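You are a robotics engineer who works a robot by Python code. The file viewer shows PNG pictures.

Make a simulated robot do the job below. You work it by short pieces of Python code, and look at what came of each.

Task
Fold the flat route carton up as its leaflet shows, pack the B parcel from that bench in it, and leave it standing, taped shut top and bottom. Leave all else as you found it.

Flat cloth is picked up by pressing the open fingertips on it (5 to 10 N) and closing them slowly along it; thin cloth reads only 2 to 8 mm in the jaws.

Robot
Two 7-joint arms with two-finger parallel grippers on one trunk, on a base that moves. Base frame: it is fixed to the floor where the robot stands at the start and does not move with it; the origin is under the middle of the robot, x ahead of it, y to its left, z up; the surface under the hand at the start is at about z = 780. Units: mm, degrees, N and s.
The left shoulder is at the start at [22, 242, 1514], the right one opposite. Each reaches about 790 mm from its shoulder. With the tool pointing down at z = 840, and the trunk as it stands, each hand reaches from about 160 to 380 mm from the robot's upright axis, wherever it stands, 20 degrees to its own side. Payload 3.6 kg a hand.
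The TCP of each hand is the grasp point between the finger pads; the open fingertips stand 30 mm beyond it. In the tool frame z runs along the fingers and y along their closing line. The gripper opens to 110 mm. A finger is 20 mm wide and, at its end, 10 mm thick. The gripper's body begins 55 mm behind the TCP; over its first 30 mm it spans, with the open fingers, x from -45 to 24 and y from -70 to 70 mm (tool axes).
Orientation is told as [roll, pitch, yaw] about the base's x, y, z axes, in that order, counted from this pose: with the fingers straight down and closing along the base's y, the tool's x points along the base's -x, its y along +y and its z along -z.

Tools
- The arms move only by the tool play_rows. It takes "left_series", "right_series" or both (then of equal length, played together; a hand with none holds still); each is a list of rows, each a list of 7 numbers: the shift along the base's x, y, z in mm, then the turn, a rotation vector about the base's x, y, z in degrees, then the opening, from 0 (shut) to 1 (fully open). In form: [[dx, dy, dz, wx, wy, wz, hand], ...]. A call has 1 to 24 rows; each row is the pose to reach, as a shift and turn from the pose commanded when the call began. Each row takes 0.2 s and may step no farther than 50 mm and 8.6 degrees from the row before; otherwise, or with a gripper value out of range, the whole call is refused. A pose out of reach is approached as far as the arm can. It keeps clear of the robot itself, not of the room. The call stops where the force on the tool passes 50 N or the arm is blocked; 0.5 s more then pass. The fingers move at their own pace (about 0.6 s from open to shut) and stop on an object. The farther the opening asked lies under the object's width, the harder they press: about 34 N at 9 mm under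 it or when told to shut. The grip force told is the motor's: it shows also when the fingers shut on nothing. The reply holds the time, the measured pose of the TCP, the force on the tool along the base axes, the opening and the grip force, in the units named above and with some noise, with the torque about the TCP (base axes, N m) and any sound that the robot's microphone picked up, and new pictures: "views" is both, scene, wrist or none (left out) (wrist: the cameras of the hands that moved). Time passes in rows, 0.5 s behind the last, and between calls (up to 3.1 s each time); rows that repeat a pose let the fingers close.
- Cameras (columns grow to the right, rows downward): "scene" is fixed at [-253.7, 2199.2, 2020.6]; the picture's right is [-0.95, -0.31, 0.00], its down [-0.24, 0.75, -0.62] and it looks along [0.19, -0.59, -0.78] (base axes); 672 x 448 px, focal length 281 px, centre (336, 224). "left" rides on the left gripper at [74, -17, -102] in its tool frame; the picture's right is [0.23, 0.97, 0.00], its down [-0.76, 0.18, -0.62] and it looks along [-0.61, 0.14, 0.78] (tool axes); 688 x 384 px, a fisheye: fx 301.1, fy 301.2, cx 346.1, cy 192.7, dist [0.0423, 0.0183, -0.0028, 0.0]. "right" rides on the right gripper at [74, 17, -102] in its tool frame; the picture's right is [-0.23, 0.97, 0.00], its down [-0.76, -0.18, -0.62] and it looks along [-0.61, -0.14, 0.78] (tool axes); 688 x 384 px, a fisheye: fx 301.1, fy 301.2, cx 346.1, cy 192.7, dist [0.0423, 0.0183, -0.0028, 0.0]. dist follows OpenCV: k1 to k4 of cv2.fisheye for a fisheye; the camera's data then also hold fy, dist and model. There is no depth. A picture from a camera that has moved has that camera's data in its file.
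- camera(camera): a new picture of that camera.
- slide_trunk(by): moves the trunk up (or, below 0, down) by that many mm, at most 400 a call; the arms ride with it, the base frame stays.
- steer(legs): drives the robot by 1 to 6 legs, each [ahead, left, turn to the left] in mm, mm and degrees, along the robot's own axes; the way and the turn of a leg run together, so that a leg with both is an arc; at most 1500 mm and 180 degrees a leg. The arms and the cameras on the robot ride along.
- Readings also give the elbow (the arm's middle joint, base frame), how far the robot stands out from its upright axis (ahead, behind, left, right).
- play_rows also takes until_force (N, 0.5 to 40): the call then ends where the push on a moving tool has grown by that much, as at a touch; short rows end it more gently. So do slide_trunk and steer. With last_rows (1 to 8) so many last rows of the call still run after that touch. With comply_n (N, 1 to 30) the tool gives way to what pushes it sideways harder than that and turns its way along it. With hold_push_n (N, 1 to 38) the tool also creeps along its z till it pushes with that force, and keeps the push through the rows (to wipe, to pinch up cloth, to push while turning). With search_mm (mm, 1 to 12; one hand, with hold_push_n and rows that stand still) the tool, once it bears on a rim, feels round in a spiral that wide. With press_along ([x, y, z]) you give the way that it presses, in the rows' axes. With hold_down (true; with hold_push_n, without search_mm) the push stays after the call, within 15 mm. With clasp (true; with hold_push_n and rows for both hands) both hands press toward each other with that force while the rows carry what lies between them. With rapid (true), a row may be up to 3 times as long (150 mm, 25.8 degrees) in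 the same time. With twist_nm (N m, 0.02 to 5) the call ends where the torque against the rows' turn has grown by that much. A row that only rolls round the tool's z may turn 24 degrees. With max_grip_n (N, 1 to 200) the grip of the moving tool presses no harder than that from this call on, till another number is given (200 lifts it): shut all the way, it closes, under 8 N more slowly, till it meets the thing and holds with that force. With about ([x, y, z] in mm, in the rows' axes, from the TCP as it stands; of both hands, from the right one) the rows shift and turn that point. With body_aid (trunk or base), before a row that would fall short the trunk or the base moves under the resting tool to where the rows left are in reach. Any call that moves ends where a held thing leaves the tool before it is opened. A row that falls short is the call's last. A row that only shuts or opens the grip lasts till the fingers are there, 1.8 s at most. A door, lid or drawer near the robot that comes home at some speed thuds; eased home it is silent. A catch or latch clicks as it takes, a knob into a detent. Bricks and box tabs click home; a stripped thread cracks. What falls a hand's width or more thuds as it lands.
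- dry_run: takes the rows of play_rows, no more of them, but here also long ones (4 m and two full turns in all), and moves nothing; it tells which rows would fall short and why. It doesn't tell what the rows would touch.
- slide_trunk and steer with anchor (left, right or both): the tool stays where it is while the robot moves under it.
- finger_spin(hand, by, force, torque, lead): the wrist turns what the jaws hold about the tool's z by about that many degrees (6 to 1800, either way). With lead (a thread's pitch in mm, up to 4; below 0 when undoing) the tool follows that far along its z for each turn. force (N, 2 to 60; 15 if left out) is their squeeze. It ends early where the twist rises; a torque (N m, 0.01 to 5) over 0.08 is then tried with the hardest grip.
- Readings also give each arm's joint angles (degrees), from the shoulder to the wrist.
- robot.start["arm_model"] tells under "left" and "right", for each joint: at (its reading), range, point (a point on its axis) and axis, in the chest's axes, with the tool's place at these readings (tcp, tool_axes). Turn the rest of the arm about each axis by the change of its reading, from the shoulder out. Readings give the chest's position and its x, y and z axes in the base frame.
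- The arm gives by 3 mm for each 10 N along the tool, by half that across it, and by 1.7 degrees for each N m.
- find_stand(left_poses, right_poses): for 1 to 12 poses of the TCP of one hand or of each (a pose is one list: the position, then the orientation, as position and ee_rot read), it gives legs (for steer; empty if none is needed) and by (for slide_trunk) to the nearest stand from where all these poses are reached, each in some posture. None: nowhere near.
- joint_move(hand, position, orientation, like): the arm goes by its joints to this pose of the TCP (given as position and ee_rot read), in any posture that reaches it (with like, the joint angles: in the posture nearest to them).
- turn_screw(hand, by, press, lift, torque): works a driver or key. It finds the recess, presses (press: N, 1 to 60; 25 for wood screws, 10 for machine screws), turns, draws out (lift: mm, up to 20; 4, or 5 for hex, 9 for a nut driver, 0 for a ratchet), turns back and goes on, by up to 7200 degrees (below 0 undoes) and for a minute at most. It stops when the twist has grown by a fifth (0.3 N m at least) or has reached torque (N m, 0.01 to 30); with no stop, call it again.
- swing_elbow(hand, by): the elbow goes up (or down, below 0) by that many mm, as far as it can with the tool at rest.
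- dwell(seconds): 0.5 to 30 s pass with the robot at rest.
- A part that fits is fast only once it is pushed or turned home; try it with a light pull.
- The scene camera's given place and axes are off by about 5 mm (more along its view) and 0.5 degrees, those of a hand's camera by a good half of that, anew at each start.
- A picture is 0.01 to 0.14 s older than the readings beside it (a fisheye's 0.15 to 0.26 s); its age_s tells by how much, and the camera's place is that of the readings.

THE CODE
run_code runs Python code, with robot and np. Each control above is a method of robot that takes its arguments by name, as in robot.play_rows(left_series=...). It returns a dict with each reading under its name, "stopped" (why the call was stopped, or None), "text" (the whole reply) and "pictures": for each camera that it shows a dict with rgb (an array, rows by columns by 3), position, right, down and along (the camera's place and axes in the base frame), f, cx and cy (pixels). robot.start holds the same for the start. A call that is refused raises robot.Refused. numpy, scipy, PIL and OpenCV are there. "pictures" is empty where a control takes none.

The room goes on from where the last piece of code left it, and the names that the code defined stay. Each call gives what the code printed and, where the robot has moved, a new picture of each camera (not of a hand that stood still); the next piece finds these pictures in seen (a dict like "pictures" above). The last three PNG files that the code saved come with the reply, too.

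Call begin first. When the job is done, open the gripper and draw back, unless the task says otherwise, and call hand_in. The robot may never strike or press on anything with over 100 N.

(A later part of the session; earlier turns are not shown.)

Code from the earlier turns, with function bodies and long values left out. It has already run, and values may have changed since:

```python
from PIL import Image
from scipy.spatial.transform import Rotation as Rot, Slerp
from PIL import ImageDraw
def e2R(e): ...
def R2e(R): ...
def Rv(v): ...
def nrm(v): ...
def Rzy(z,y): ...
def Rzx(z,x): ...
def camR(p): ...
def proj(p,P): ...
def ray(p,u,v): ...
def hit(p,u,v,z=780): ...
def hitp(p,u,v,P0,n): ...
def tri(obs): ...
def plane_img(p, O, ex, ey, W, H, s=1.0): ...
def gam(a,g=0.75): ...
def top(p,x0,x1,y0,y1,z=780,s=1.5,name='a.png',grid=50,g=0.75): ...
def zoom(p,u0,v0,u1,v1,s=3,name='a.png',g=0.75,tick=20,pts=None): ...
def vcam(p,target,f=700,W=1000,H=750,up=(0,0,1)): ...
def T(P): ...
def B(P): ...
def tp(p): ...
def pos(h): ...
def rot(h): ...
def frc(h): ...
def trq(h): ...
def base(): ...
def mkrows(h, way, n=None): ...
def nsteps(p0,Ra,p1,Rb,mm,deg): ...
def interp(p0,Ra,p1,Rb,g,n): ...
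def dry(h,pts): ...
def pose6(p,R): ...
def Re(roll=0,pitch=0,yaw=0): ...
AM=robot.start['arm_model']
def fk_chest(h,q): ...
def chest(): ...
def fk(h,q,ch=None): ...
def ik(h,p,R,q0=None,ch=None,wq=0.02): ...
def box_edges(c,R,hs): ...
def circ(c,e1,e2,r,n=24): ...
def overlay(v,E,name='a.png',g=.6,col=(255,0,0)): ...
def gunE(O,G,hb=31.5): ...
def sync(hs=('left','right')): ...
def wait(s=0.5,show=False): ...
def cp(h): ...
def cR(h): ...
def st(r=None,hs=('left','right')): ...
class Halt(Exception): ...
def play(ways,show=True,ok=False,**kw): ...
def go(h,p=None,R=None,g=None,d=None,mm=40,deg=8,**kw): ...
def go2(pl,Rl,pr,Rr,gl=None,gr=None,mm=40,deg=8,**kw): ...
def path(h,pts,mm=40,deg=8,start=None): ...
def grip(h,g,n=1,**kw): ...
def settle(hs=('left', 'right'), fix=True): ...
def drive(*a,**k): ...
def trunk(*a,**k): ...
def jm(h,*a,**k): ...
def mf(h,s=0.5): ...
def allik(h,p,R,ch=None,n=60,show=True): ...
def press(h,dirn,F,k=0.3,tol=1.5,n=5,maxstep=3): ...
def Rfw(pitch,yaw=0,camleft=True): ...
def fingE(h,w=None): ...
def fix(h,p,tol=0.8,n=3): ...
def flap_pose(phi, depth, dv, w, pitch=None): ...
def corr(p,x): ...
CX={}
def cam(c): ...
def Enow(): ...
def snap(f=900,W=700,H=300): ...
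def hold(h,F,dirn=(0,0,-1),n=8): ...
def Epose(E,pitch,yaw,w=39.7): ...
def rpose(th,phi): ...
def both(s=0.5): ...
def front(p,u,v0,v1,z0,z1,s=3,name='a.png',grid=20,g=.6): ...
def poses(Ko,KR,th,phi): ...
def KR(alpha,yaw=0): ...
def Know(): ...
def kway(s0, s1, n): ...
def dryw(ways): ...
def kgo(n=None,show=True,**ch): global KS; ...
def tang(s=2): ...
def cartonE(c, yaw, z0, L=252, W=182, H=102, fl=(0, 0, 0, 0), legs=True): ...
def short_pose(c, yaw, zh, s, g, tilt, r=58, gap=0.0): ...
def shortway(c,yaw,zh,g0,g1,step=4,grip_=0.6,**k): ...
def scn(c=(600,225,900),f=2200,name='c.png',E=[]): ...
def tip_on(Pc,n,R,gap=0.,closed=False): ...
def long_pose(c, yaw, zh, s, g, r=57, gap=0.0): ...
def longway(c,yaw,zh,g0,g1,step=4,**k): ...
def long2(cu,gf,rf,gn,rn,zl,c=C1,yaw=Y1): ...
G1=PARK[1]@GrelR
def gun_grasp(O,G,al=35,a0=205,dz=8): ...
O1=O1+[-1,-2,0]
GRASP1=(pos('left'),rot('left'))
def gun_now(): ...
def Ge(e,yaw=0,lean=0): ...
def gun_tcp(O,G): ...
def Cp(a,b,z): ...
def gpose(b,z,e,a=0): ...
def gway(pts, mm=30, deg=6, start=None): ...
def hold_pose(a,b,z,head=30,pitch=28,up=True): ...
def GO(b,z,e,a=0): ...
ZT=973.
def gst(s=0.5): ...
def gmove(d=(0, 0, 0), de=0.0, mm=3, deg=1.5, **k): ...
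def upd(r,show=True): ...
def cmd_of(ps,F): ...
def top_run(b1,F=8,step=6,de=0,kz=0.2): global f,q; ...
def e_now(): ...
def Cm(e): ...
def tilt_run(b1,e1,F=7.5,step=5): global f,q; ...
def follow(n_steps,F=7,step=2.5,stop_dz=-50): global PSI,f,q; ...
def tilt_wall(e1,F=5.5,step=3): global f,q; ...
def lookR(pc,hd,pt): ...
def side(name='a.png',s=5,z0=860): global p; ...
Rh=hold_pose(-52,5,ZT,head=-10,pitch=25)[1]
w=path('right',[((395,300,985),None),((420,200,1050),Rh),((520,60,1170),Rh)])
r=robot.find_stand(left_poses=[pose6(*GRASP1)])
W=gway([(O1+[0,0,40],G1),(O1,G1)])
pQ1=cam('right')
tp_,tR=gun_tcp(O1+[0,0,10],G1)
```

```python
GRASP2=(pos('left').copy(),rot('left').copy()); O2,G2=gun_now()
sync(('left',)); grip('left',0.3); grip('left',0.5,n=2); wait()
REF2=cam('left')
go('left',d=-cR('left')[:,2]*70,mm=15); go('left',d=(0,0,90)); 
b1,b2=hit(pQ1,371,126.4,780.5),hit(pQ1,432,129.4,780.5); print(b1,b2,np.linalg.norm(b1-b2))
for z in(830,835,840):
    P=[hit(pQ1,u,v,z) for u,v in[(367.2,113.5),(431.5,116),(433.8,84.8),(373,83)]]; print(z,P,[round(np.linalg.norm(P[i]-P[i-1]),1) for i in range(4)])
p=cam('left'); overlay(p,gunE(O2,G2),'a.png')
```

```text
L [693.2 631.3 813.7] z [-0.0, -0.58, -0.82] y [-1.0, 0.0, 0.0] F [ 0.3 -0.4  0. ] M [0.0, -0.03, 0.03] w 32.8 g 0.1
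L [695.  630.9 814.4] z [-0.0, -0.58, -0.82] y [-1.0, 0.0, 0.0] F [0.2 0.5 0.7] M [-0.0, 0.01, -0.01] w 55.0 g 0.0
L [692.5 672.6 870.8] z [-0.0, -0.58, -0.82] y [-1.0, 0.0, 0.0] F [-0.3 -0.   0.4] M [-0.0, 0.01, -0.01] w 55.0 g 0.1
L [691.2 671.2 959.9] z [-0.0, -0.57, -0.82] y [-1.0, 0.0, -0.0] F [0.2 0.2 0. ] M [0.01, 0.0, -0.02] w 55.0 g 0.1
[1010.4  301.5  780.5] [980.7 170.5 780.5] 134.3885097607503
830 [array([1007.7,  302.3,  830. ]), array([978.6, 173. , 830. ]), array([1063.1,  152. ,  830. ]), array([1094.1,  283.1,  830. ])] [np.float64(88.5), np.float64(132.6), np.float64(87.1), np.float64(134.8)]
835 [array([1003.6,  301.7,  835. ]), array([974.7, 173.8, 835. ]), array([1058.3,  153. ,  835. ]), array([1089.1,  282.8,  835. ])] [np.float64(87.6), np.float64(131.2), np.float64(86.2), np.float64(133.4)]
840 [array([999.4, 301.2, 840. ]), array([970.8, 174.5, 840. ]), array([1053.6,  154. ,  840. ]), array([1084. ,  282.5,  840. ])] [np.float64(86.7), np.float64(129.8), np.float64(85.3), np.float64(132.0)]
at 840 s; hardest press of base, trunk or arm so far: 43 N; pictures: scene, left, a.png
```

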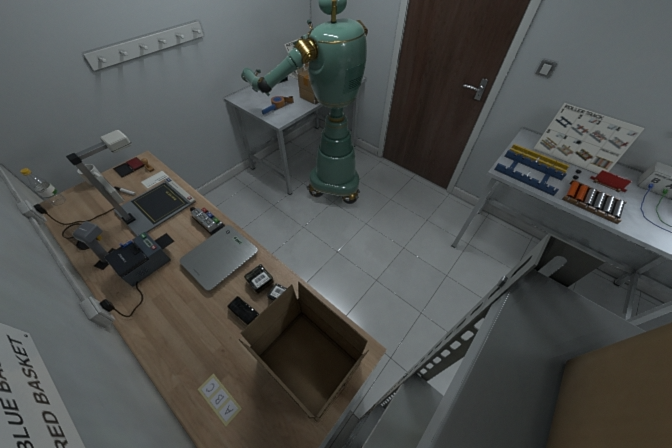

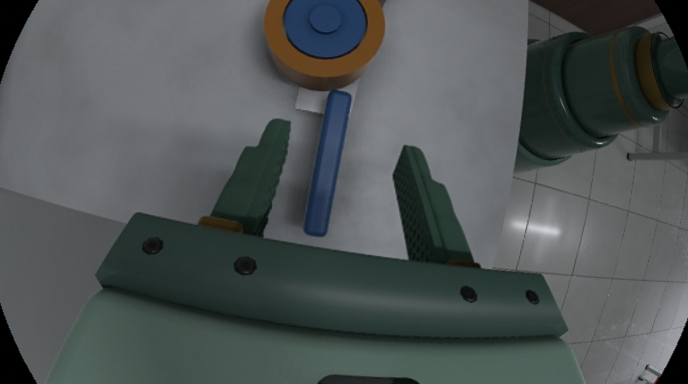

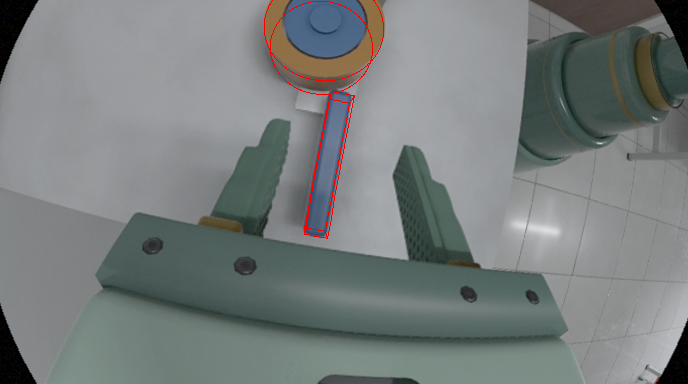

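```python
go('left',d=(-60,-20,60)); 
trunk(70); 
drive(110,275,-5); base(); st()
def clasp_pose(c,s,phi,beta=35,gap=0.,hl=126.,yaw=0.):
    # c: 3d point between the hands; s=+1 left hand
    Y=Rv([0,0,yaw])@Rv([0,phi,0]); b=np.radians(beta)
    R=Y@Rzx((np.cos(b),-s*np.sin(b),0),(0,s,0))
    Pc=np.array(c,float)+Y@[0,s*(hl+gap),0]
    return Pc-29*R[:,2]+9*R[:,0],R
for h,s in(('left',1),('right',-1)):
    for c,phi in[((589,201,925),5),((615,215,875),95)]:
        print(h,phi); _=allik(h,*clasp_pose(c,s,phi),n=25)
```

```text
L [ 631.1  651.1 1021. ] z [0.0, -0.57, -0.82] y [-1.0, 0.0, -0.0] F [ 0.  -0.3  0. ] M [0.03, -0.01, 0.02] w 55.0 g 0.0
L [ 634.8  652.6 1090.2] z [-0.0, -0.57, -0.82] y [-1.0, 0.01, 0.0] F [ 0.3 -0.2  0.8] M [-0.04, 0.01, 0.0] w 55.0 g 0.0
R [ 657.5  270.9 1274.7] z [0.89, 0.07, -0.44] y [0.08, -1.0, -0.01] F [0.1 0.5 0.3] M [-0.02, 0.01, -0.01] w 110.2 g 0.1
base [204.1 398.7] head -4.9 chest [ 212.4  397.3 1398.5] travel [-513.0, 250.0]
left q [39.2, 65.3, -51.5, 100.4, 122.3, -77.2, 137.0] elbow [ 383.6  900.  1288.7]
right q [42.1, 22.4, -47.5, 132.4, 41.0, -115.4, -93.8] elbow [ 407.1   36.8 1187.7]
L [ 537.1  531.1 1090.5] z [-0.0, -0.58, -0.82] y [-1.0, 0.01, -0.0] F [ 0.1 -0.1 -0.7] M [-0.03, 0.03, 0.01] w 55.0 g 0.1
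R [ 560.3  149.6 1277.3] z [0.9, 0.07, -0.44] y [0.08, -1.0, -0.01] F [ 0.8 -0.4  0.2] M [0.03, -0.01, 0.0] w 110.2 g 0.2
base [103.8 280.1] head -5.0 chest [ 115.2  277.1 1399.4] travel [-512.0, 251.0]
left q [39.2, 65.3, -51.5, 100.4, 122.3, -77.2, 137.0] elbow [ 287.   778.6 1291. ]
right q [42.1, 22.4, -47.4, 132.4, 41.1, -115.5, -93.8] elbow [ 313.   -79.7 1184.3]
base [104.  280.3] head -5.0 chest [ 116.5  275.4 1398.5] travel [-512.0, 251.0]
left q [39.2, 65.3, -51.5, 100.4, 122.3, -77.2, 137.0] elbow [ 290.2  779.8 1291.3]
right q [42.1, 22.4, -47.4, 132.4, 41.1, -115.5, -93.8] elbow [ 314.6  -79.7 1186.6]
L [ 538.4  531.8 1090.9] z [-0.0, -0.58, -0.82] y [-1.0, 0.0, -0.0] F [-0.3 -0.4 -0.2] M [-0.02, 0.0, 0.01] w 55.0 g 0.0
R [ 561.7  149.7 1277.7] z [0.9, 0.08, -0.44] y [0.08, -1.0, -0.01] F [-0.9 -0.   0.4] M [0.03, 0.01, -0.02] w 110.2 g 0.1
left 5
[ -1   4 -13  69 148 -31 140] elbow [ 175  530 1086]
[  14   25  -58   68 -119  -35   83] elbow [ 247  617 1116]
[ 25  29 -78  68 -94 -47  77] elbow [ 287  629 1137]
[ 35  29 -97  68 -75 -58  79] elbow [ 324  627 1158]
[  49   24 -125   69  -50  -76   87] elbow [ 373  602 1189]
[  1  10 -23  69 -26  27 -68] elbow [ 186  556 1089]
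[  4  15 -32  69  -3  27 -83] elbow [ 200  577 1094]
[  6  18 -38  69   9  27 -92] elbow [ 209  588 1098]
[   3  -21   28   68 -110   61  -47] elbow [ 181  413 1103]
[  13   24  -54   69   38   33 -112] elbow [ 240  613 1112]
[  34   29  -95   69   73   57 -132] elbow [ 320  628 1156]
left 95
[ 38   1  -3  35  66 -91 -66] elbow [ 367  500 1166]
[ 40   8 -29  35  87 -82 -64] elbow [ 374  527 1173]
[ 44  13 -50  35 103 -74 -65] elbow [ 384  543 1185]
[ 53 -17  85  35 -13 -90 -92] elbow [ 395  433 1212]
[ 55  17 -91  35 138 -60 -72] elbow [ 409  555 1217]
[  68   10 -144   35 -162  -51  -94] elbow [ 436  528 1256]
[  40    7  -25   35 -145   84   68] elbow [ 373  523 1171]
[ 50  16 -73  35 -94  66  76] elbow [ 398  553 1202]
[ 53  17 -84  35 -82  62  76] elbow [ 405  555 1211]
[ 57  17 -96  35 -68  58  75] elbow [ 413  554 1222]
[ 59 -16 104  35 100  85  33] elbow [ 406  433 1228]
[  59   16 -105   35  -57   56   73] elbow [ 418  552 1229]
[ 64 -14 123  35  85  78  32] elbow [ 418  440 1242]
[  66   13 -130   35  -26   52   65] elbow [ 430  539 1248]
[  69   10 -145   35   -8   51   59] elbow [ 436  528 1256]
right 5
[  33   34  -84   57 -116  -51  111] elbow [ 246 -129 1164]
[  41   34 -102   57  -97  -59  108] elbow [ 272 -130 1181]
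[  57   25 -143   57  -57  -81  113] elbow [ 331 -100 1214]
[  12   -7   30   57 -115   76  -46] elbow [ 197   50 1096]
[  9  15 -14  57 -56  49 -49] elbow [ 175  -45 1101]
[ 21  30 -57  57   8  44 -79] elbow [ 211 -112 1138]
[ 44 -19 110  57 162 115 -85] elbow [ 320   92 1168]
[  41   34 -102   57   51   59 -104] elbow [ 272 -130 1181]
[  48   31 -119   57   62   67 -109] elbow [ 296 -123 1196]
[  57   -9  145   57  128  117 -104] elbow [ 362   46 1205]
right 95
at 845 s; hardest press of base, trunk or arm so far: 43 N; pictures: scene, right, left
```

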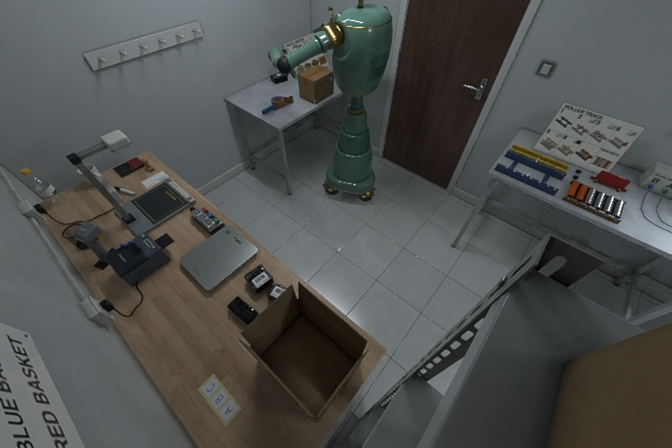

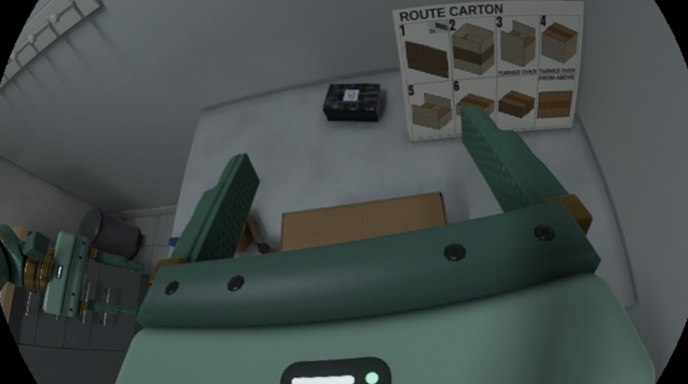

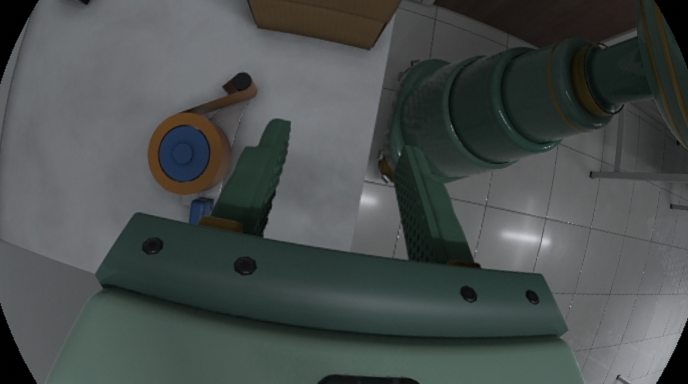

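```python
go('left',d=(0,0,90)); 
trunk(-110); drive(160,270,-8); base()
for h,s in(('left',1),('right',-1)):
    for c,phi in[((589,201,925),12),((600,210,967),55),((615,215,875),102)]:
        qq,e=ik(h,*clasp_pose(c,s,phi),q0=[20,10,-25,90,90,-50,0]); print(h,phi,np.round(qq),round(e,1),fk(h,qq)[2][3])
    qq,e=ik(h,*clasp_pose((600,201,1080),s,25,gap=70),q0=[20,10,-25,90,90,-50,0]); print(h,'pre',np.round(qq),round(e,1),fk(h,qq)[2][3])
```

```text
L [ 537.9  533.2 1181.1] z [-0.0, -0.58, -0.82] y [-1.0, 0.0, -0.0] F [-1.1  0.2  0.6] M [-0.01, -0.04, -0.02] w 55.0 g 0.1
L [ 537.5  532.6 1072.3] z [-0.0, -0.57, -0.82] y [-1.0, 0.01, 0.0] F [-0.5  0.6  0.5] M [0.01, -0.03, 0.0] w 55.0 g 0.0
R [ 560.9  149.9 1168.4] z [0.89, 0.08, -0.44] y [0.08, -1.0, -0.01] F [-0.3 -0.2  0.1] M [-0.01, 0.01, -0.01] w 110.2 g 0.1
base [104.  280.3] head -5.0 chest [ 133.1  275.  1289.9] travel [-402.0, 361.0]
left q [53.1, 73.5, -53.3, 110.5, 131.5, -82.9, 146.8] elbow [ 294.7  796.4 1229.9]
right q [50.6, 27.1, -54.8, 135.8, 45.5, -119.1, -83.2] elbow [ 343.4 -106.2 1103.9]
L [ 607.   498.5 1070.2] z [-0.03, -0.57, -0.82] y [-1.0, 0.06, 0.0] F [0.1 1.1 0.3] M [-0.0, 0.05, -0.01] w 55.0 g 0.2
R [ 608.1  115.8 1166.8] z [0.9, 0.03, -0.44] y [0.02, -1.0, -0.01] F [ 0.5 -0.1 -0.3] M [0.04, 0.02, 0.0] w 110.2 g 0.1
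base [161.7 265.8] head -7.9 chest [ 187.2  263.8 1288.8] travel [-403.0, 360.0]
left q [53.0, 73.5, -53.3, 110.4, 131.4, -82.8, 146.8] elbow [ 376.1  772.7 1226.6]
right q [50.6, 27.1, -54.8, 135.7, 45.4, -118.9, -83.3] elbow [ 374.3 -129.  1101.6]
base [161.6 265.9] head -7.9 chest [ 187.4  263.8 1288.8] travel [-403.0, 360.0]
left q [53.0, 73.5, -53.3, 110.4, 131.4, -82.8, 146.8] elbow [ 376.1  772.7 1226.6]
right q [50.6, 27.1, -54.8, 135.7, 45.4, -118.9, -83.3] elbow [ 377.9 -128.9 1102.4]
left 12 [-16.  23. -22. 115.   9.  -8. -76.] 0.0 [ 184.1  623.8 1005.1]
left 55 [ 10.  41. -28. 128.  57. -69. -28.] 0.0 [ 318.8  685.8 1047.3]
left 102 [ 32.  33. -38.  86. 105. -95. -23.] 0.0 [ 409.3  632.2 1058.8]
left pre [-10.  43.  -3. 142.  47. -50. -52.] 7.0 [ 242.   713.7 1057.9]
right 12 [  9.  47. -45. 104.  18.   7. -68.] 0.0 [ 183.6 -194.4 1061.1]
right 55 [ 22.  40. -31. 113.  81. -70. -54.] 0.0 [ 246.3 -178.8 1058.5]
right 102 [  44.   21.  -40.   64.  110. -110.  -37.] 0.0 [ 368.3  -98.6 1074.3]
right pre [  5.  40.  -1. 124.  88. -59. -85.] 0.0 [ 177.3 -181.8 1049.6]
at 851 s; hardest press of base, trunk or arm so far: 43 N; pictures: scene, right, left
```

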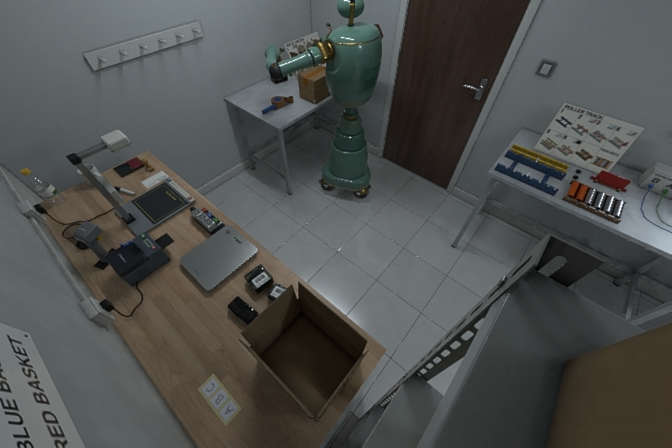

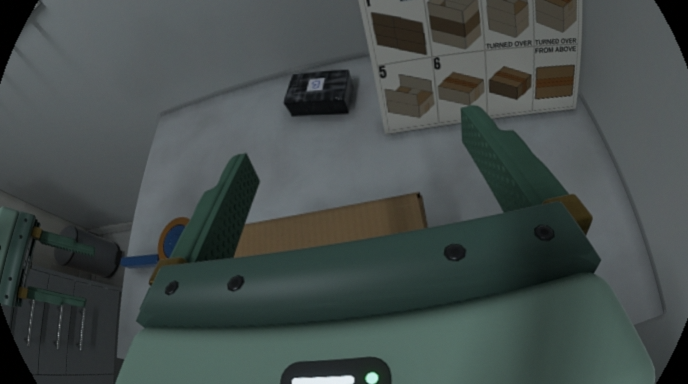

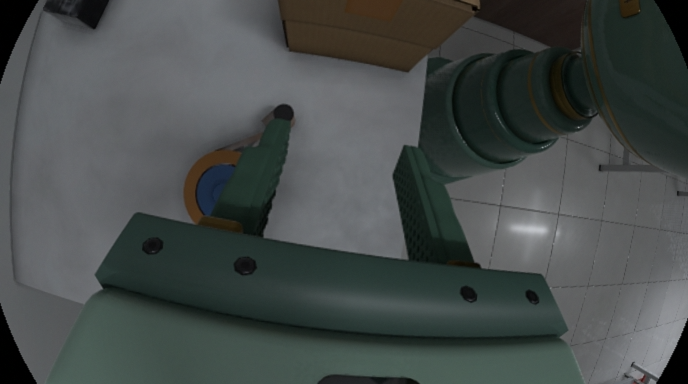

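```python
BE=42
for h,s in(('left',1),('right',-1)):
    for c,phi in[((589,201,925),28),((595,210,967),70),((605,215,875),118)]:
        qq,e=ik(h,*clasp_pose(c,s,phi,BE),q0=[20,10,-25,90,90,-50,0]); print(h,phi,np.round(qq),round(e,1),fk(h,qq)[2][3])
pL,RL=clasp_pose((620,201,1040),1,60,BE,gap=110); pR,RR=clasp_pose((620,201,1040),-1,60,BE,gap=50)
# left: roll about its own z first
w=[(cp('left'),cR('left')@Rv([0,0,a]),0.55) for a in np.linspace(0,-150,11)[1:]]
print(AM['left']['axis'][6] if 'axis' in AM['left'] else AM['left'].keys(), AM['left']['tool_axes'])
for sg in(1,-1):
    qq,e=ik('left',cp('left'),cR('left')@Rv([0,0,20*sg])); print(sg,np.round(qq))
print(Rot.from_matrix(cR('left').T@RL).as_rotvec(degrees=True),Rot.from_matrix(cR('right').T@RR).as_rotvec(degrees=True))
dryw({'right':path('right',[(pR,RR,0.55)])})
```

```text
left 28 [ -6.  38. -29. 118.  28. -22. -61.] 0.0 [ 245.1  681.3 1031.7]
left 70 [ 16.  43. -28. 121.  81. -72. -30.] 0.0 [ 342.4  692.8 1062.1]
left 118 [  34.   29.  -36.   73.  122. -105.  -21.] 0.0 [ 419.   614.7 1056.7]
right 28 [ 38.  57. -76. 105.  28.   5. -50.] 0.0 [ 250.8 -239.1 1132.7]
right 70 [ 28.  37. -29. 104. 101. -85. -50.] 0.0 [ 274.8 -168.8 1060.8]
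right 118 [  50.   13.  -35.   42.  122. -125.  -31.] 0.0 [ 399.1  -65.8 1089.2]
[-0.0048, 0.0, 1.0] [[-1.0, -0.0002, -0.0048], [-0.0002, 1.0, 0.0], [0.0048, 0.0, -1.0]]
1 [ 51.  72. -51. 110. 131. -84. 128.]
-1 [ 55.  73. -56. 110. 132. -82. 166.]
[  -8.4   36.4 -159.7] [  5.8 -57.5  96.2]
every row is in reach
at 851 s; hardest press of base, trunk or arm so far: 43 N; pictures: scene
```

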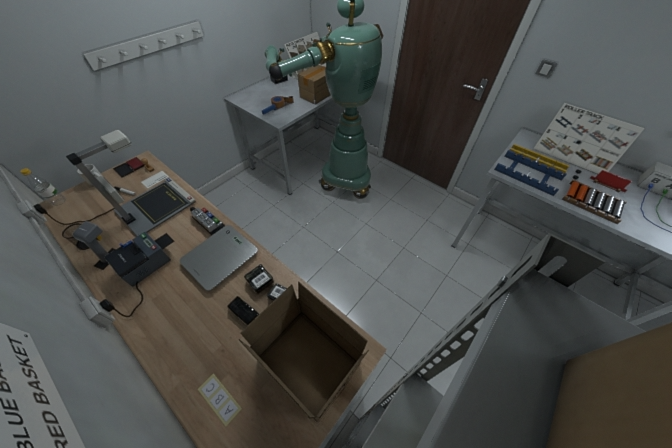

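```python
w=[(cp('left'),cR('left')@Rv([0,0,a]),0.55) for a in np.linspace(0,180,13)[1:]]
play({'left':w}); 
go('left',pL,RL); go('right',pR,RR,g=0.55); base()
pL,RL=clasp_pose((595,201,960),1,40,BE,gap=50); pR,RR=clasp_pose((595,201,960),-1,40,BE,gap=35)
W={'left':interp(cp('left'),cR('left'),pL,RL,.55,6),'right':interp(cp('right'),cR('right'),pR,RR,.55,6)}
if dryw(W): play(W)
base()
```

```text
L [ 606.7  498.6 1070.7] z [-0.04, -0.58, -0.82] y [1.0, -0.06, 0.0] F [-0.5 -0.1 -0.7] M [0.01, -0.01, 0.01] w 60.9 g 0.1
L [ 612.1  461.6 1052.5] z [0.37, -0.67, -0.65] y [0.87, -0.0, 0.5] F [ 0.   0.7 -0.3] M [-0.04, 0.04, 0.0] w 60.9 g 0.0
R [ 613.1    0.4 1054.1] z [0.38, 0.67, -0.64] y [-0.87, 0.0, -0.5] F [ 0.7 -0.2 -0.1] M [-0.01, -0.02, 0.01] w 60.2 g 0.2
base [161.7 265.9] head -7.9 chest [ 187.5  263.6 1288.6] travel [-403.0, 360.0]
left q [5.5, 58.1, -6.5, 124.5, 97.1, -67.1, -45.5] elbow [ 310.5  753.9 1120.9]
right q [28.1, 35.4, -13.0, 104.8, 107.1, -96.3, -53.1] elbow [ 280.5 -172.9 1059. ]
every row is in reach
L [582.6 402.7 969.6] z [0.57, -0.67, -0.48] y [0.64, -0.0, 0.77] F [-0.6 -0.2  0.1] M [-0.01, 0.02, 0.02] w 60.9 g 0.0
R [585.7  13.7 971.7] z [0.57, 0.67, -0.48] y [-0.64, 0.0, -0.77] F [-0.1  0.2  0. ] M [0.03, 0.0, 0.02] w 60.2 g 0.0
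  off right [ 2.6 -0.2  1.7] mm 0.1 deg
base [161.7 265.9] head -7.9 chest [ 187.6  263.7 1288.4] travel [-403.0, 360.0]
left q [-10.7, 35.5, -8.8, 125.9, 64.1, -48.8, -70.4] elbow [ 231.   682.2 1031.8]
right q [5.7, 20.8, 0.3, 107.8, 92.7, -80.6, -90.8] elbow [196.5 -92.7 997.9]
at 860 s; hardest press of base, trunk or arm so far: 43 N; pictures: scene, right, left
```

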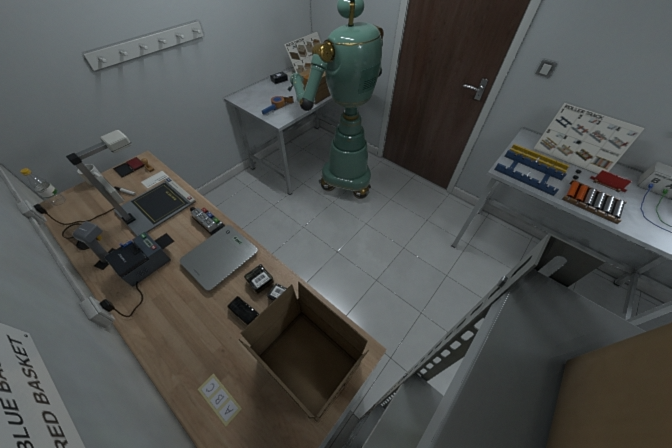

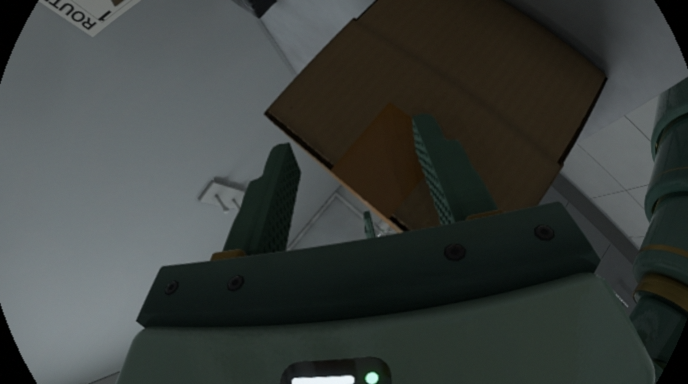

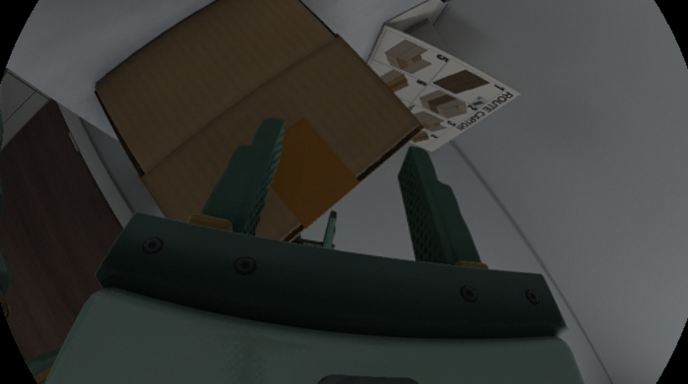

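```python
def endview(p,v,u0,u1,z0,z1,s=3,grid=20,g=.6):
    a=gam(plane_img(p,[u0,v,z1],[1,0,0],[0,0,-1],u1-u0,z1-z0,s),g); im=Image.fromarray(a);d=ImageDraw.Draw(im)
    for z in np.arange(np.ceil(z0/grid)*grid,z1+1,grid):
        d.text((0,(z1-z)*s),str(int(z)),fill=(255,255,0))
        for u in np.arange(np.ceil(u0/grid)*grid,u1+1,grid):
            x,y=(u-u0)*s,(z1-z)*s; d.line([x-2,y,x+2,y],fill=(0,255,255));d.line([x,y-2,x,y+2],fill=(0,255,255))
    for u in np.arange(np.ceil(u0/grid)*grid,u1+1,grid): d.text(((u-u0)*s,0),str(int(u)),fill=(255,255,0))
    return im
def pair(ims,name='a.png'):
    im=Image.new('RGB',(sum(i.width for i in ims),max(i.height for i in ims))); x=0
    for i in ims: im.paste(i,(x,0)); x+=i.width
    im.save(name)
pl_,pr_=cam('left'),cam('right')
pair([endview(pl_,327,470,710,770,1000),endview(pr_,76,470,710,770,1000)])
def cway(c0,phi0,c1,phi1,gap0=0,gap1=0,g=.55,mm=20,deg=6):
    c0,c1=np.array(c0,float),np.array(c1,float)
    n=int(max(1,np.ceil(max(np.linalg.norm(c1-c0)/mm,abs(phi1-phi0)/deg,abs(gap1-gap0)/mm))))
    return {h:[clasp_pose(c0+(c1-c0)*t,s,phi0+(phi1-phi0)*t,BE,gap0+(gap1-gap0)*t)+(g,) for t in np.linspace(0,1,n+1)[1:]] for h,s in(('left',1),('right',-1))}
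pL,RL=clasp_pose((589,201,920),1,28,BE,gap=15); pR,RR=clasp_pose((589,201,920),-1,28,BE,gap=15)
W={'left':interp(cp('left'),cR('left'),pL,RL,.55,6),'right':interp(cp('right'),cR('right'),pR,RR,.55,6)}
if dryw(W): play(W); settle()
base()
```

```text
every row is in reach
L [575.8 368.1 926.4] z [0.66, -0.67, -0.35] y [0.47, 0.0, 0.88] F [ 0.1 -0.3 -0.3] M [-0.01, 0.03, 0.02] w 60.9 g 0.1
R [575.5  34.6 926.4] z [0.66, 0.67, -0.35] y [-0.47, 0.0, -0.88] F [ 0.4 -0.2 -0.4] M [0.01, -0.02, -0.03] w 60.2 g 0.1
err {'left': array([ 0.5,  0. , -0.8]), 'right': array([ 0.3,  0.7, -0.7])}
base [161.7 265.9] head -7.9 chest [ 187.4  263.5 1288.4] travel [-403.0, 360.0]
left q [-13.7, 28.1, -15.9, 118.3, 53.9, -28.9, -91.5] elbow [ 202.6  646.3 1015. ]
right q [-1.3, 11.8, 3.4, 103.2, 92.7, -70.9, -118.1] elbow [164.9 -43.9 980.7]
at 864 s; hardest press of base, trunk or arm so far: 43 N; pictures: scene, right, left, a.png
```

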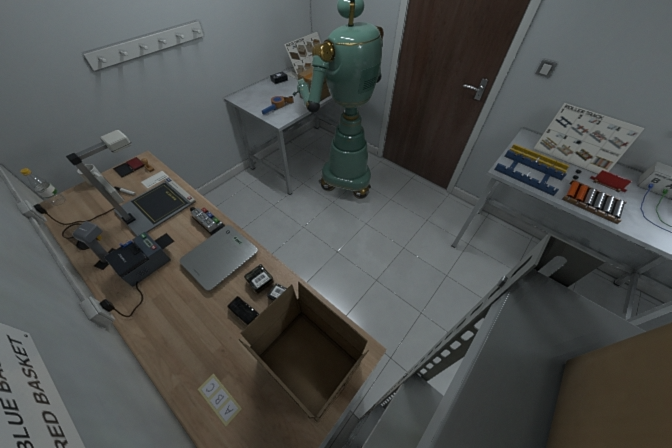

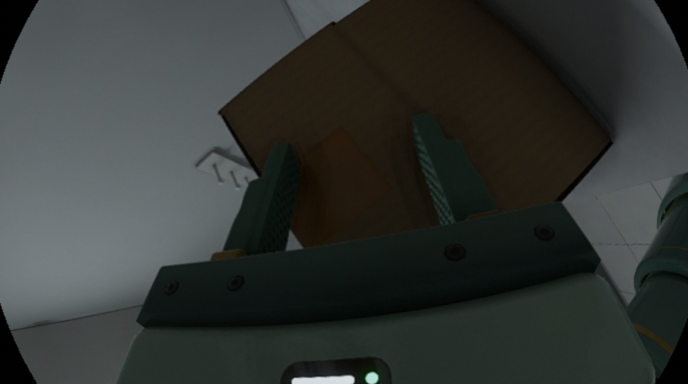

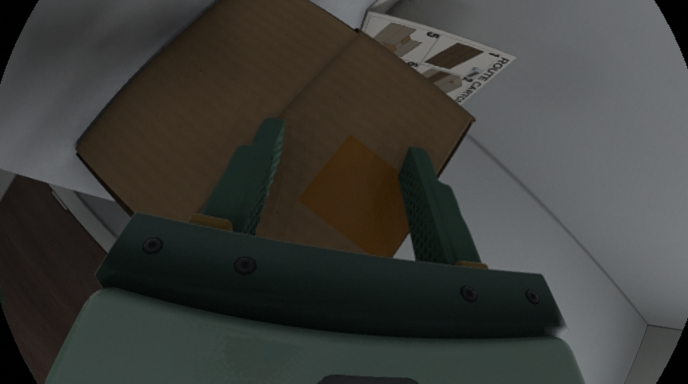

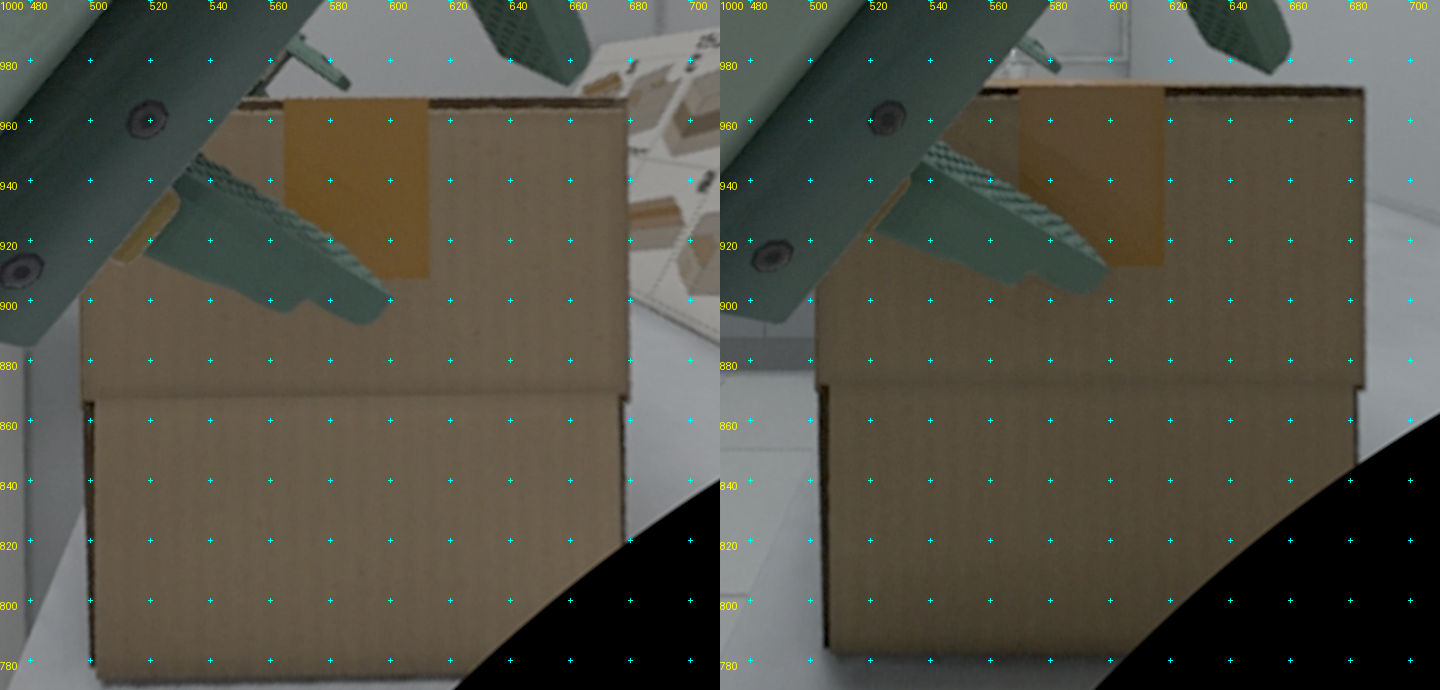

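```python
c=np.array([590,201,920.])
play(cway(c,28,c,28,15,-4,mm=1.5),until_force=3); both()
def clasp_rows(rows,F=6,ctr=None,g=0.55,**k):
    # rows: list of (shift, rotvec) in table axes of the middle point
    mid=(pos('left')+pos('right'))/2 if ctr is None else np.array(ctr,float)
    ser=[[float(x) for x in list(B(np.array(d,float)))+list(B(np.array(w,float)))+[g]] for d,w in rows]
    r=robot.play_rows(left_series=ser,right_series=ser,clasp=True,hold_push_n=F,about=[float(x) for x in B(mid-pos('right'))],**k)
    upd(r,False); sync(); st(r); return r
r=clasp_rows([((0,0,0),(0,0,0))]*8); print(r['text'][-700:]); both()
```

```text
L [574.2 355.9 928.8] z [0.66, -0.67, -0.35] y [0.47, -0.0, 0.88] F [ 0.6  0.6 -0.5] M [0.02, -0.0, 0.01] w 60.9 g 0.1
R [576.5  44.1 928.7] z [0.66, 0.67, -0.35] y [-0.47, 0.0, -0.88] F [-0.8 -0.6 -0.7] M [-0.01, 0.02, -0.03] w 60.2 g 0.1
STOPPED: stopped in row 10 (left hand): the force on the tool changed by as much as was asked; the commanded pose now lies on the row's line, as far along as the tool got
  off left [-2.1  6.8  1.5] mm 0.3 deg
  off right [ 0.2 -8.8  1.4] mm 0.1 deg
L [574.2 355.9 928.9] [ 0.1  0.3 -0.1] [-0.02, -0.02, 0.02]  R [576.6  44.2 928.8] [ 0.2 -0.5 -0. ] [-0.03, -0.0, -0.01]
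L [573.1 355.4 929.1] z [0.66, -0.66, -0.35] y [0.47, -0.01, 0.88] F [-0.5  5.6  1.4] M [-0.01, -0.0, 0.11] w 60.9 g 0.1
R [575.8  44.8 928.3] z [0.66, 0.66, -0.35] y [-0.47, 0.0, -0.88] F [ 0.9 -5.8 -0.1] M [0.03, -0.02, -0.08] w 60.5 g 0.0
e: [-1.4, -5.7, -0.1]
right_mean force: [-2.07, -4.77, 0.13]
right_ft_torque: [0.02, -0.03, -0.08]
right_grip_width: 60.5
right_grip_force: 0.0
right_joint angles: [-1.7, 10.8, 2.4, 104.1, 90.4, -69.8, -117.6]
right_elbow: [136.9, -96.9, 982.7]
left joints allow a turn about the tool's z of: [250.0, -130.0]
right joints allow a turn about the tool's z of: [290.0, -50.0]
trunk travel left (down, up): [-403.0, 360.0]
robot x, y, heading: [250.5, 184.7, -30.2]
stands out: [482.0, 306.0, 435.0, 357.0]
chest position: [273.2, 172.9, 1289.2]
chest axes: [[0.8609, -0.5037, -0.0713], [0.505, 0.8631, -0.0001], [0.0616, -0.0359, 0.9975]]
hardest press of base, trunk or arm so far: 43 N
stops so far: 2
L [573.3 355.7 928.9] [0.  5.4 0.3] [0.01, -0.01, 0.1]  R [575.7  44.7 928.4] [-0.2 -5.7  0. ] [0.01, 0.01, -0.12]
at 869 s; hardest press of base, trunk or arm so far: 43 N; pictures: scene, right, left
```

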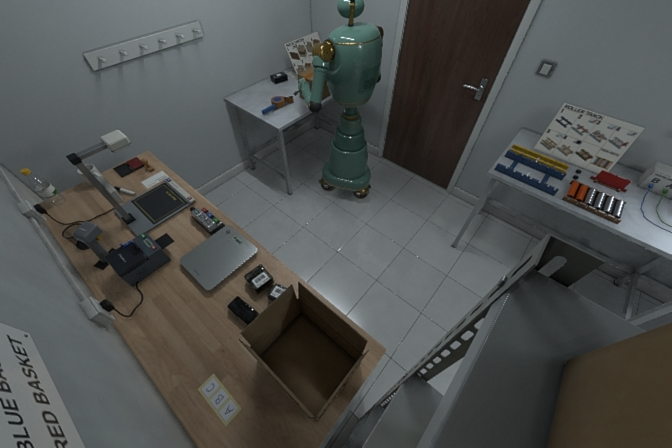

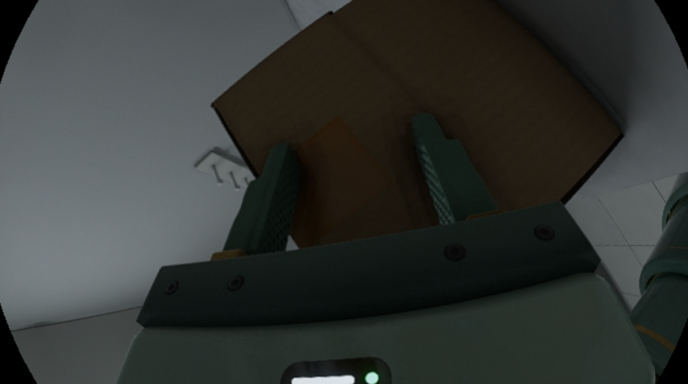

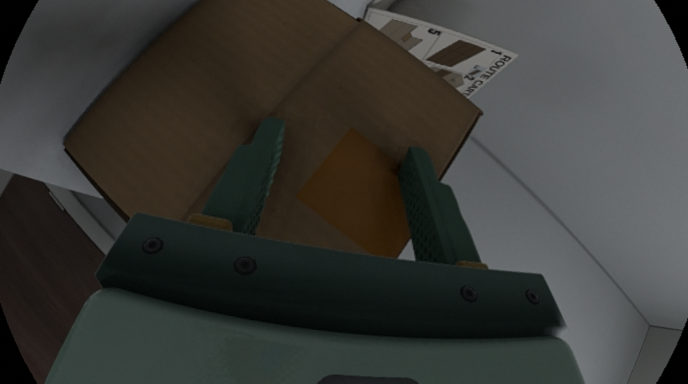

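```python
r=clasp_rows([((0,0,z),(0,0,0)) for z in (3,8,15,23,31,39,46,50,50,50)],F=6.5); both()
def cctr():
    return sum(pos(h)+29*rot(h)[:,2]-9*rot(h)[:,0] for h in('left','right'))/2
c=cctr(); print(c)
dryw(cway(c,28,(605,225,965),118)); dryw(cway(c,28,(605,225,875),118))
scn(c=(590,230,920),f=3500)
```

```text
L [573.7 356.6 979.9] z [0.66, -0.66, -0.36] y [0.47, -0.01, 0.88] F [-0.4  6.8 -0.4] M [0.26, 0.02, 0.01] w 60.9 g 0.4
R [574.8  44.9 976.8] z [0.66, 0.66, -0.36] y [-0.47, -0.01, -0.88] F [ 0.4 -7.6 -0.4] M [-0.23, 0.0, -0.06] w 61.0 g 0.0
L [573.7 356.7 979.9] [0.2 6.6 0. ] [0.24, -0.01, -0.02]  R [575.   44.8 976.9] [-0.2 -6.4 -0.1] [-0.23, -0.01, 0.0]
[588.2 200.8 970.8]
every row is in reach
every row is in reach
at 872 s; hardest press of base, trunk or arm so far: 43 N; pictures: scene, right, left, c.png
```

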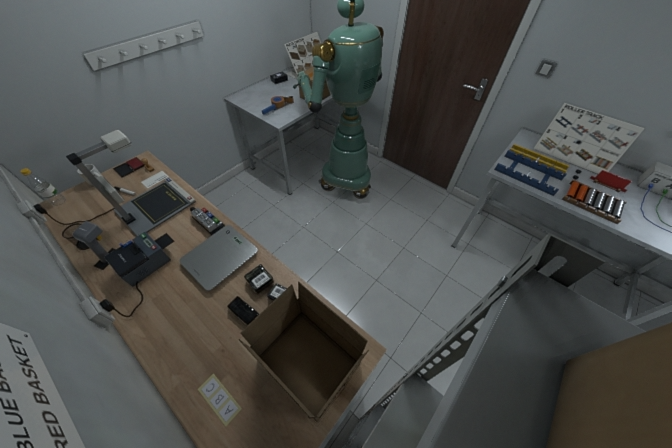

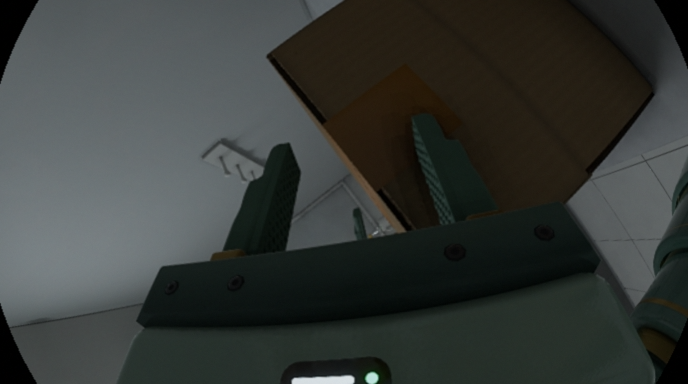

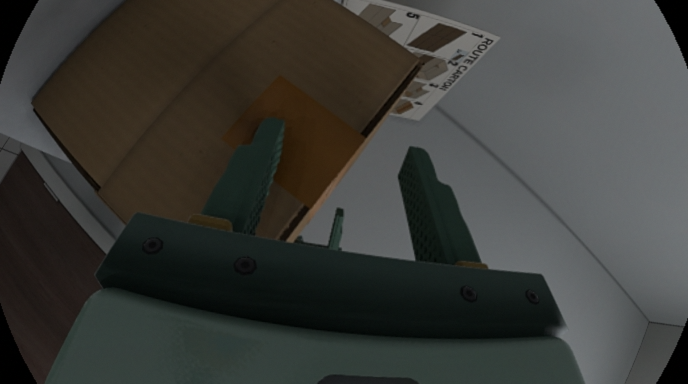

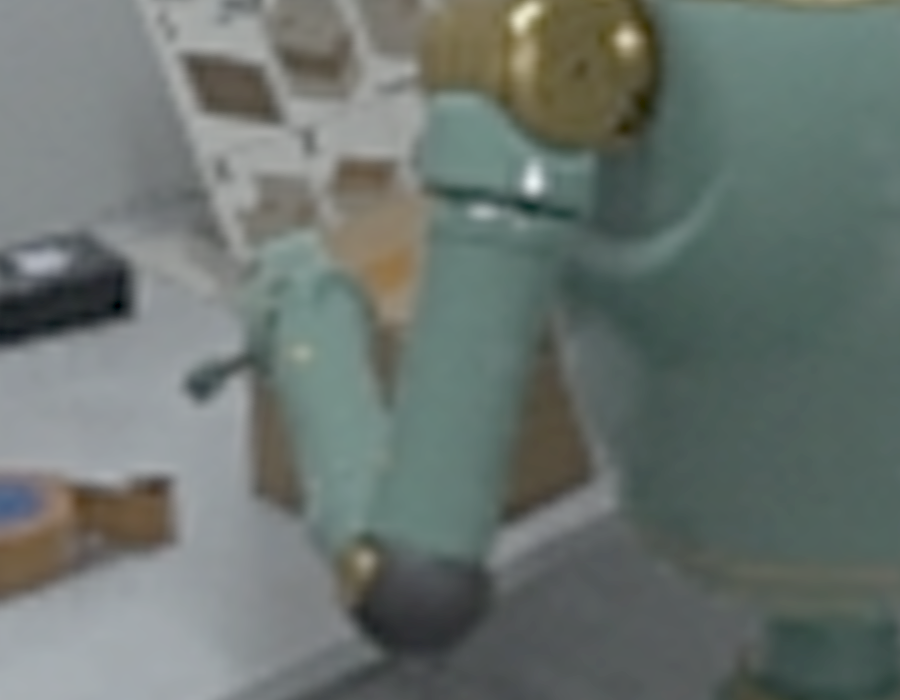

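```python
pl_,pr_=cam('left'),cam('right')
pair([endview(pl_,327,470,710,770,1040,s=2.5),endview(pr_,76,470,710,770,1040,s=2.5)],'b.png')
c=np.array([590,201,970.]); play(cway(c,28,c,28,0,6,mm=2),show=False)
c2=np.array([590,201,920.]); play(cway(c,28,c2,28,6,6,mm=10),show=False); c=c2; settle()
play(cway(c,28,c,28,6,-4,mm=1.5),until_force=3,show=False)
r=clasp_rows([((0,0,0),(0,0,0))]*6,F=10); both()
r=clasp_rows([((0,0,z),(0,0,0)) for z in np.linspace(1,14,14)],F=10,views='wrist')
pA_=corr(tp(r['pictures']['left']),CX['left']); both(); both(); pB_=cam('left')
pair([endview(pA_,327,470,710,770,1040,s=2.5),endview(pB_,327,470,710,770,1040,s=2.5)],'a.png')
```

```text
err {'left': array([ 1.4, -1.9, -3.9]), 'right': array([1.3, 2.1, 1.8])}
L [576.8 356.9 929.3] z [0.65, -0.67, -0.35] y [0.47, -0.0, 0.88] F [-0.7 -0.2  0.3] M [-0.02, -0.02, 0.01] w 60.9 g 0.1
R [577.4  44.6 927.4] z [0.66, 0.67, -0.34] y [-0.47, 0.0, -0.88] F [ 0.2 -0.3 -0.5] M [-0.02, -0.04, 0.03] w 60.7 g 0.2
STOPPED: stopped in row 3 (left hand): the force on the tool changed by as much as was asked; the commanded pose now lies on the row's line, as far along as the tool got
  off left [0.5 7.8 2. ] mm 0.5 deg
  off right [ 1.1 -8.3  0.1] mm 0.4 deg
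L [577.  356.3 929. ] z [0.66, -0.67, -0.35] y [0.47, -0.0, 0.88] F [-0.6 10.8 -0.2] M [0.1, -0.0, 0.14] w 60.9 g 0.0
R [577.1  44.8 927.4] z [0.66, 0.67, -0.35] y [-0.47, 0.0, -0.88] F [  1.2 -10.    0. ] M [-0.13, -0.02, -0.14] w 60.4 g 0.1
L [576.4 356.4 928.8] [0.  9.6 0.1] [0.04, -0.0, 0.13]  R [577.2  45.  927.3] [ -0.4 -10.   -0.1] [-0.1, -0.02, -0.09]
L [575.6 356.1 943. ] z [0.66, -0.67, -0.35] y [0.47, -0.0, 0.88] F [-1.1 11.3 -0.5] M [0.05, -0.01, 0.18] w 60.9 g 0.1
R [575.4  44.9 941.7] z [0.66, 0.67, -0.35] y [-0.47, 0.0, -0.88] F [  0.2 -11.4   0.3] M [-0.08, -0.02, -0.13] w 60.5 g 0.0
L [575.3 356.9 943.7] [0.2 9.8 0. ] [0.07, 0.01, 0.14]  R [575.5  45.  941.7] [ -0.5 -10.    0.2] [-0.15, 0.02, -0.13]
L [575.3 356.9 943.7] [ 0.5  9.9 -0.4] [0.07, -0.01, 0.15]  R [575.5  45.  941.7] [ -0.5 -10.4  -0.4] [-0.08, -0.01, -0.09]
at 883 s; hardest press of base, trunk or arm so far: 43 N; pictures: scene, right, left, b.png, a.png
```

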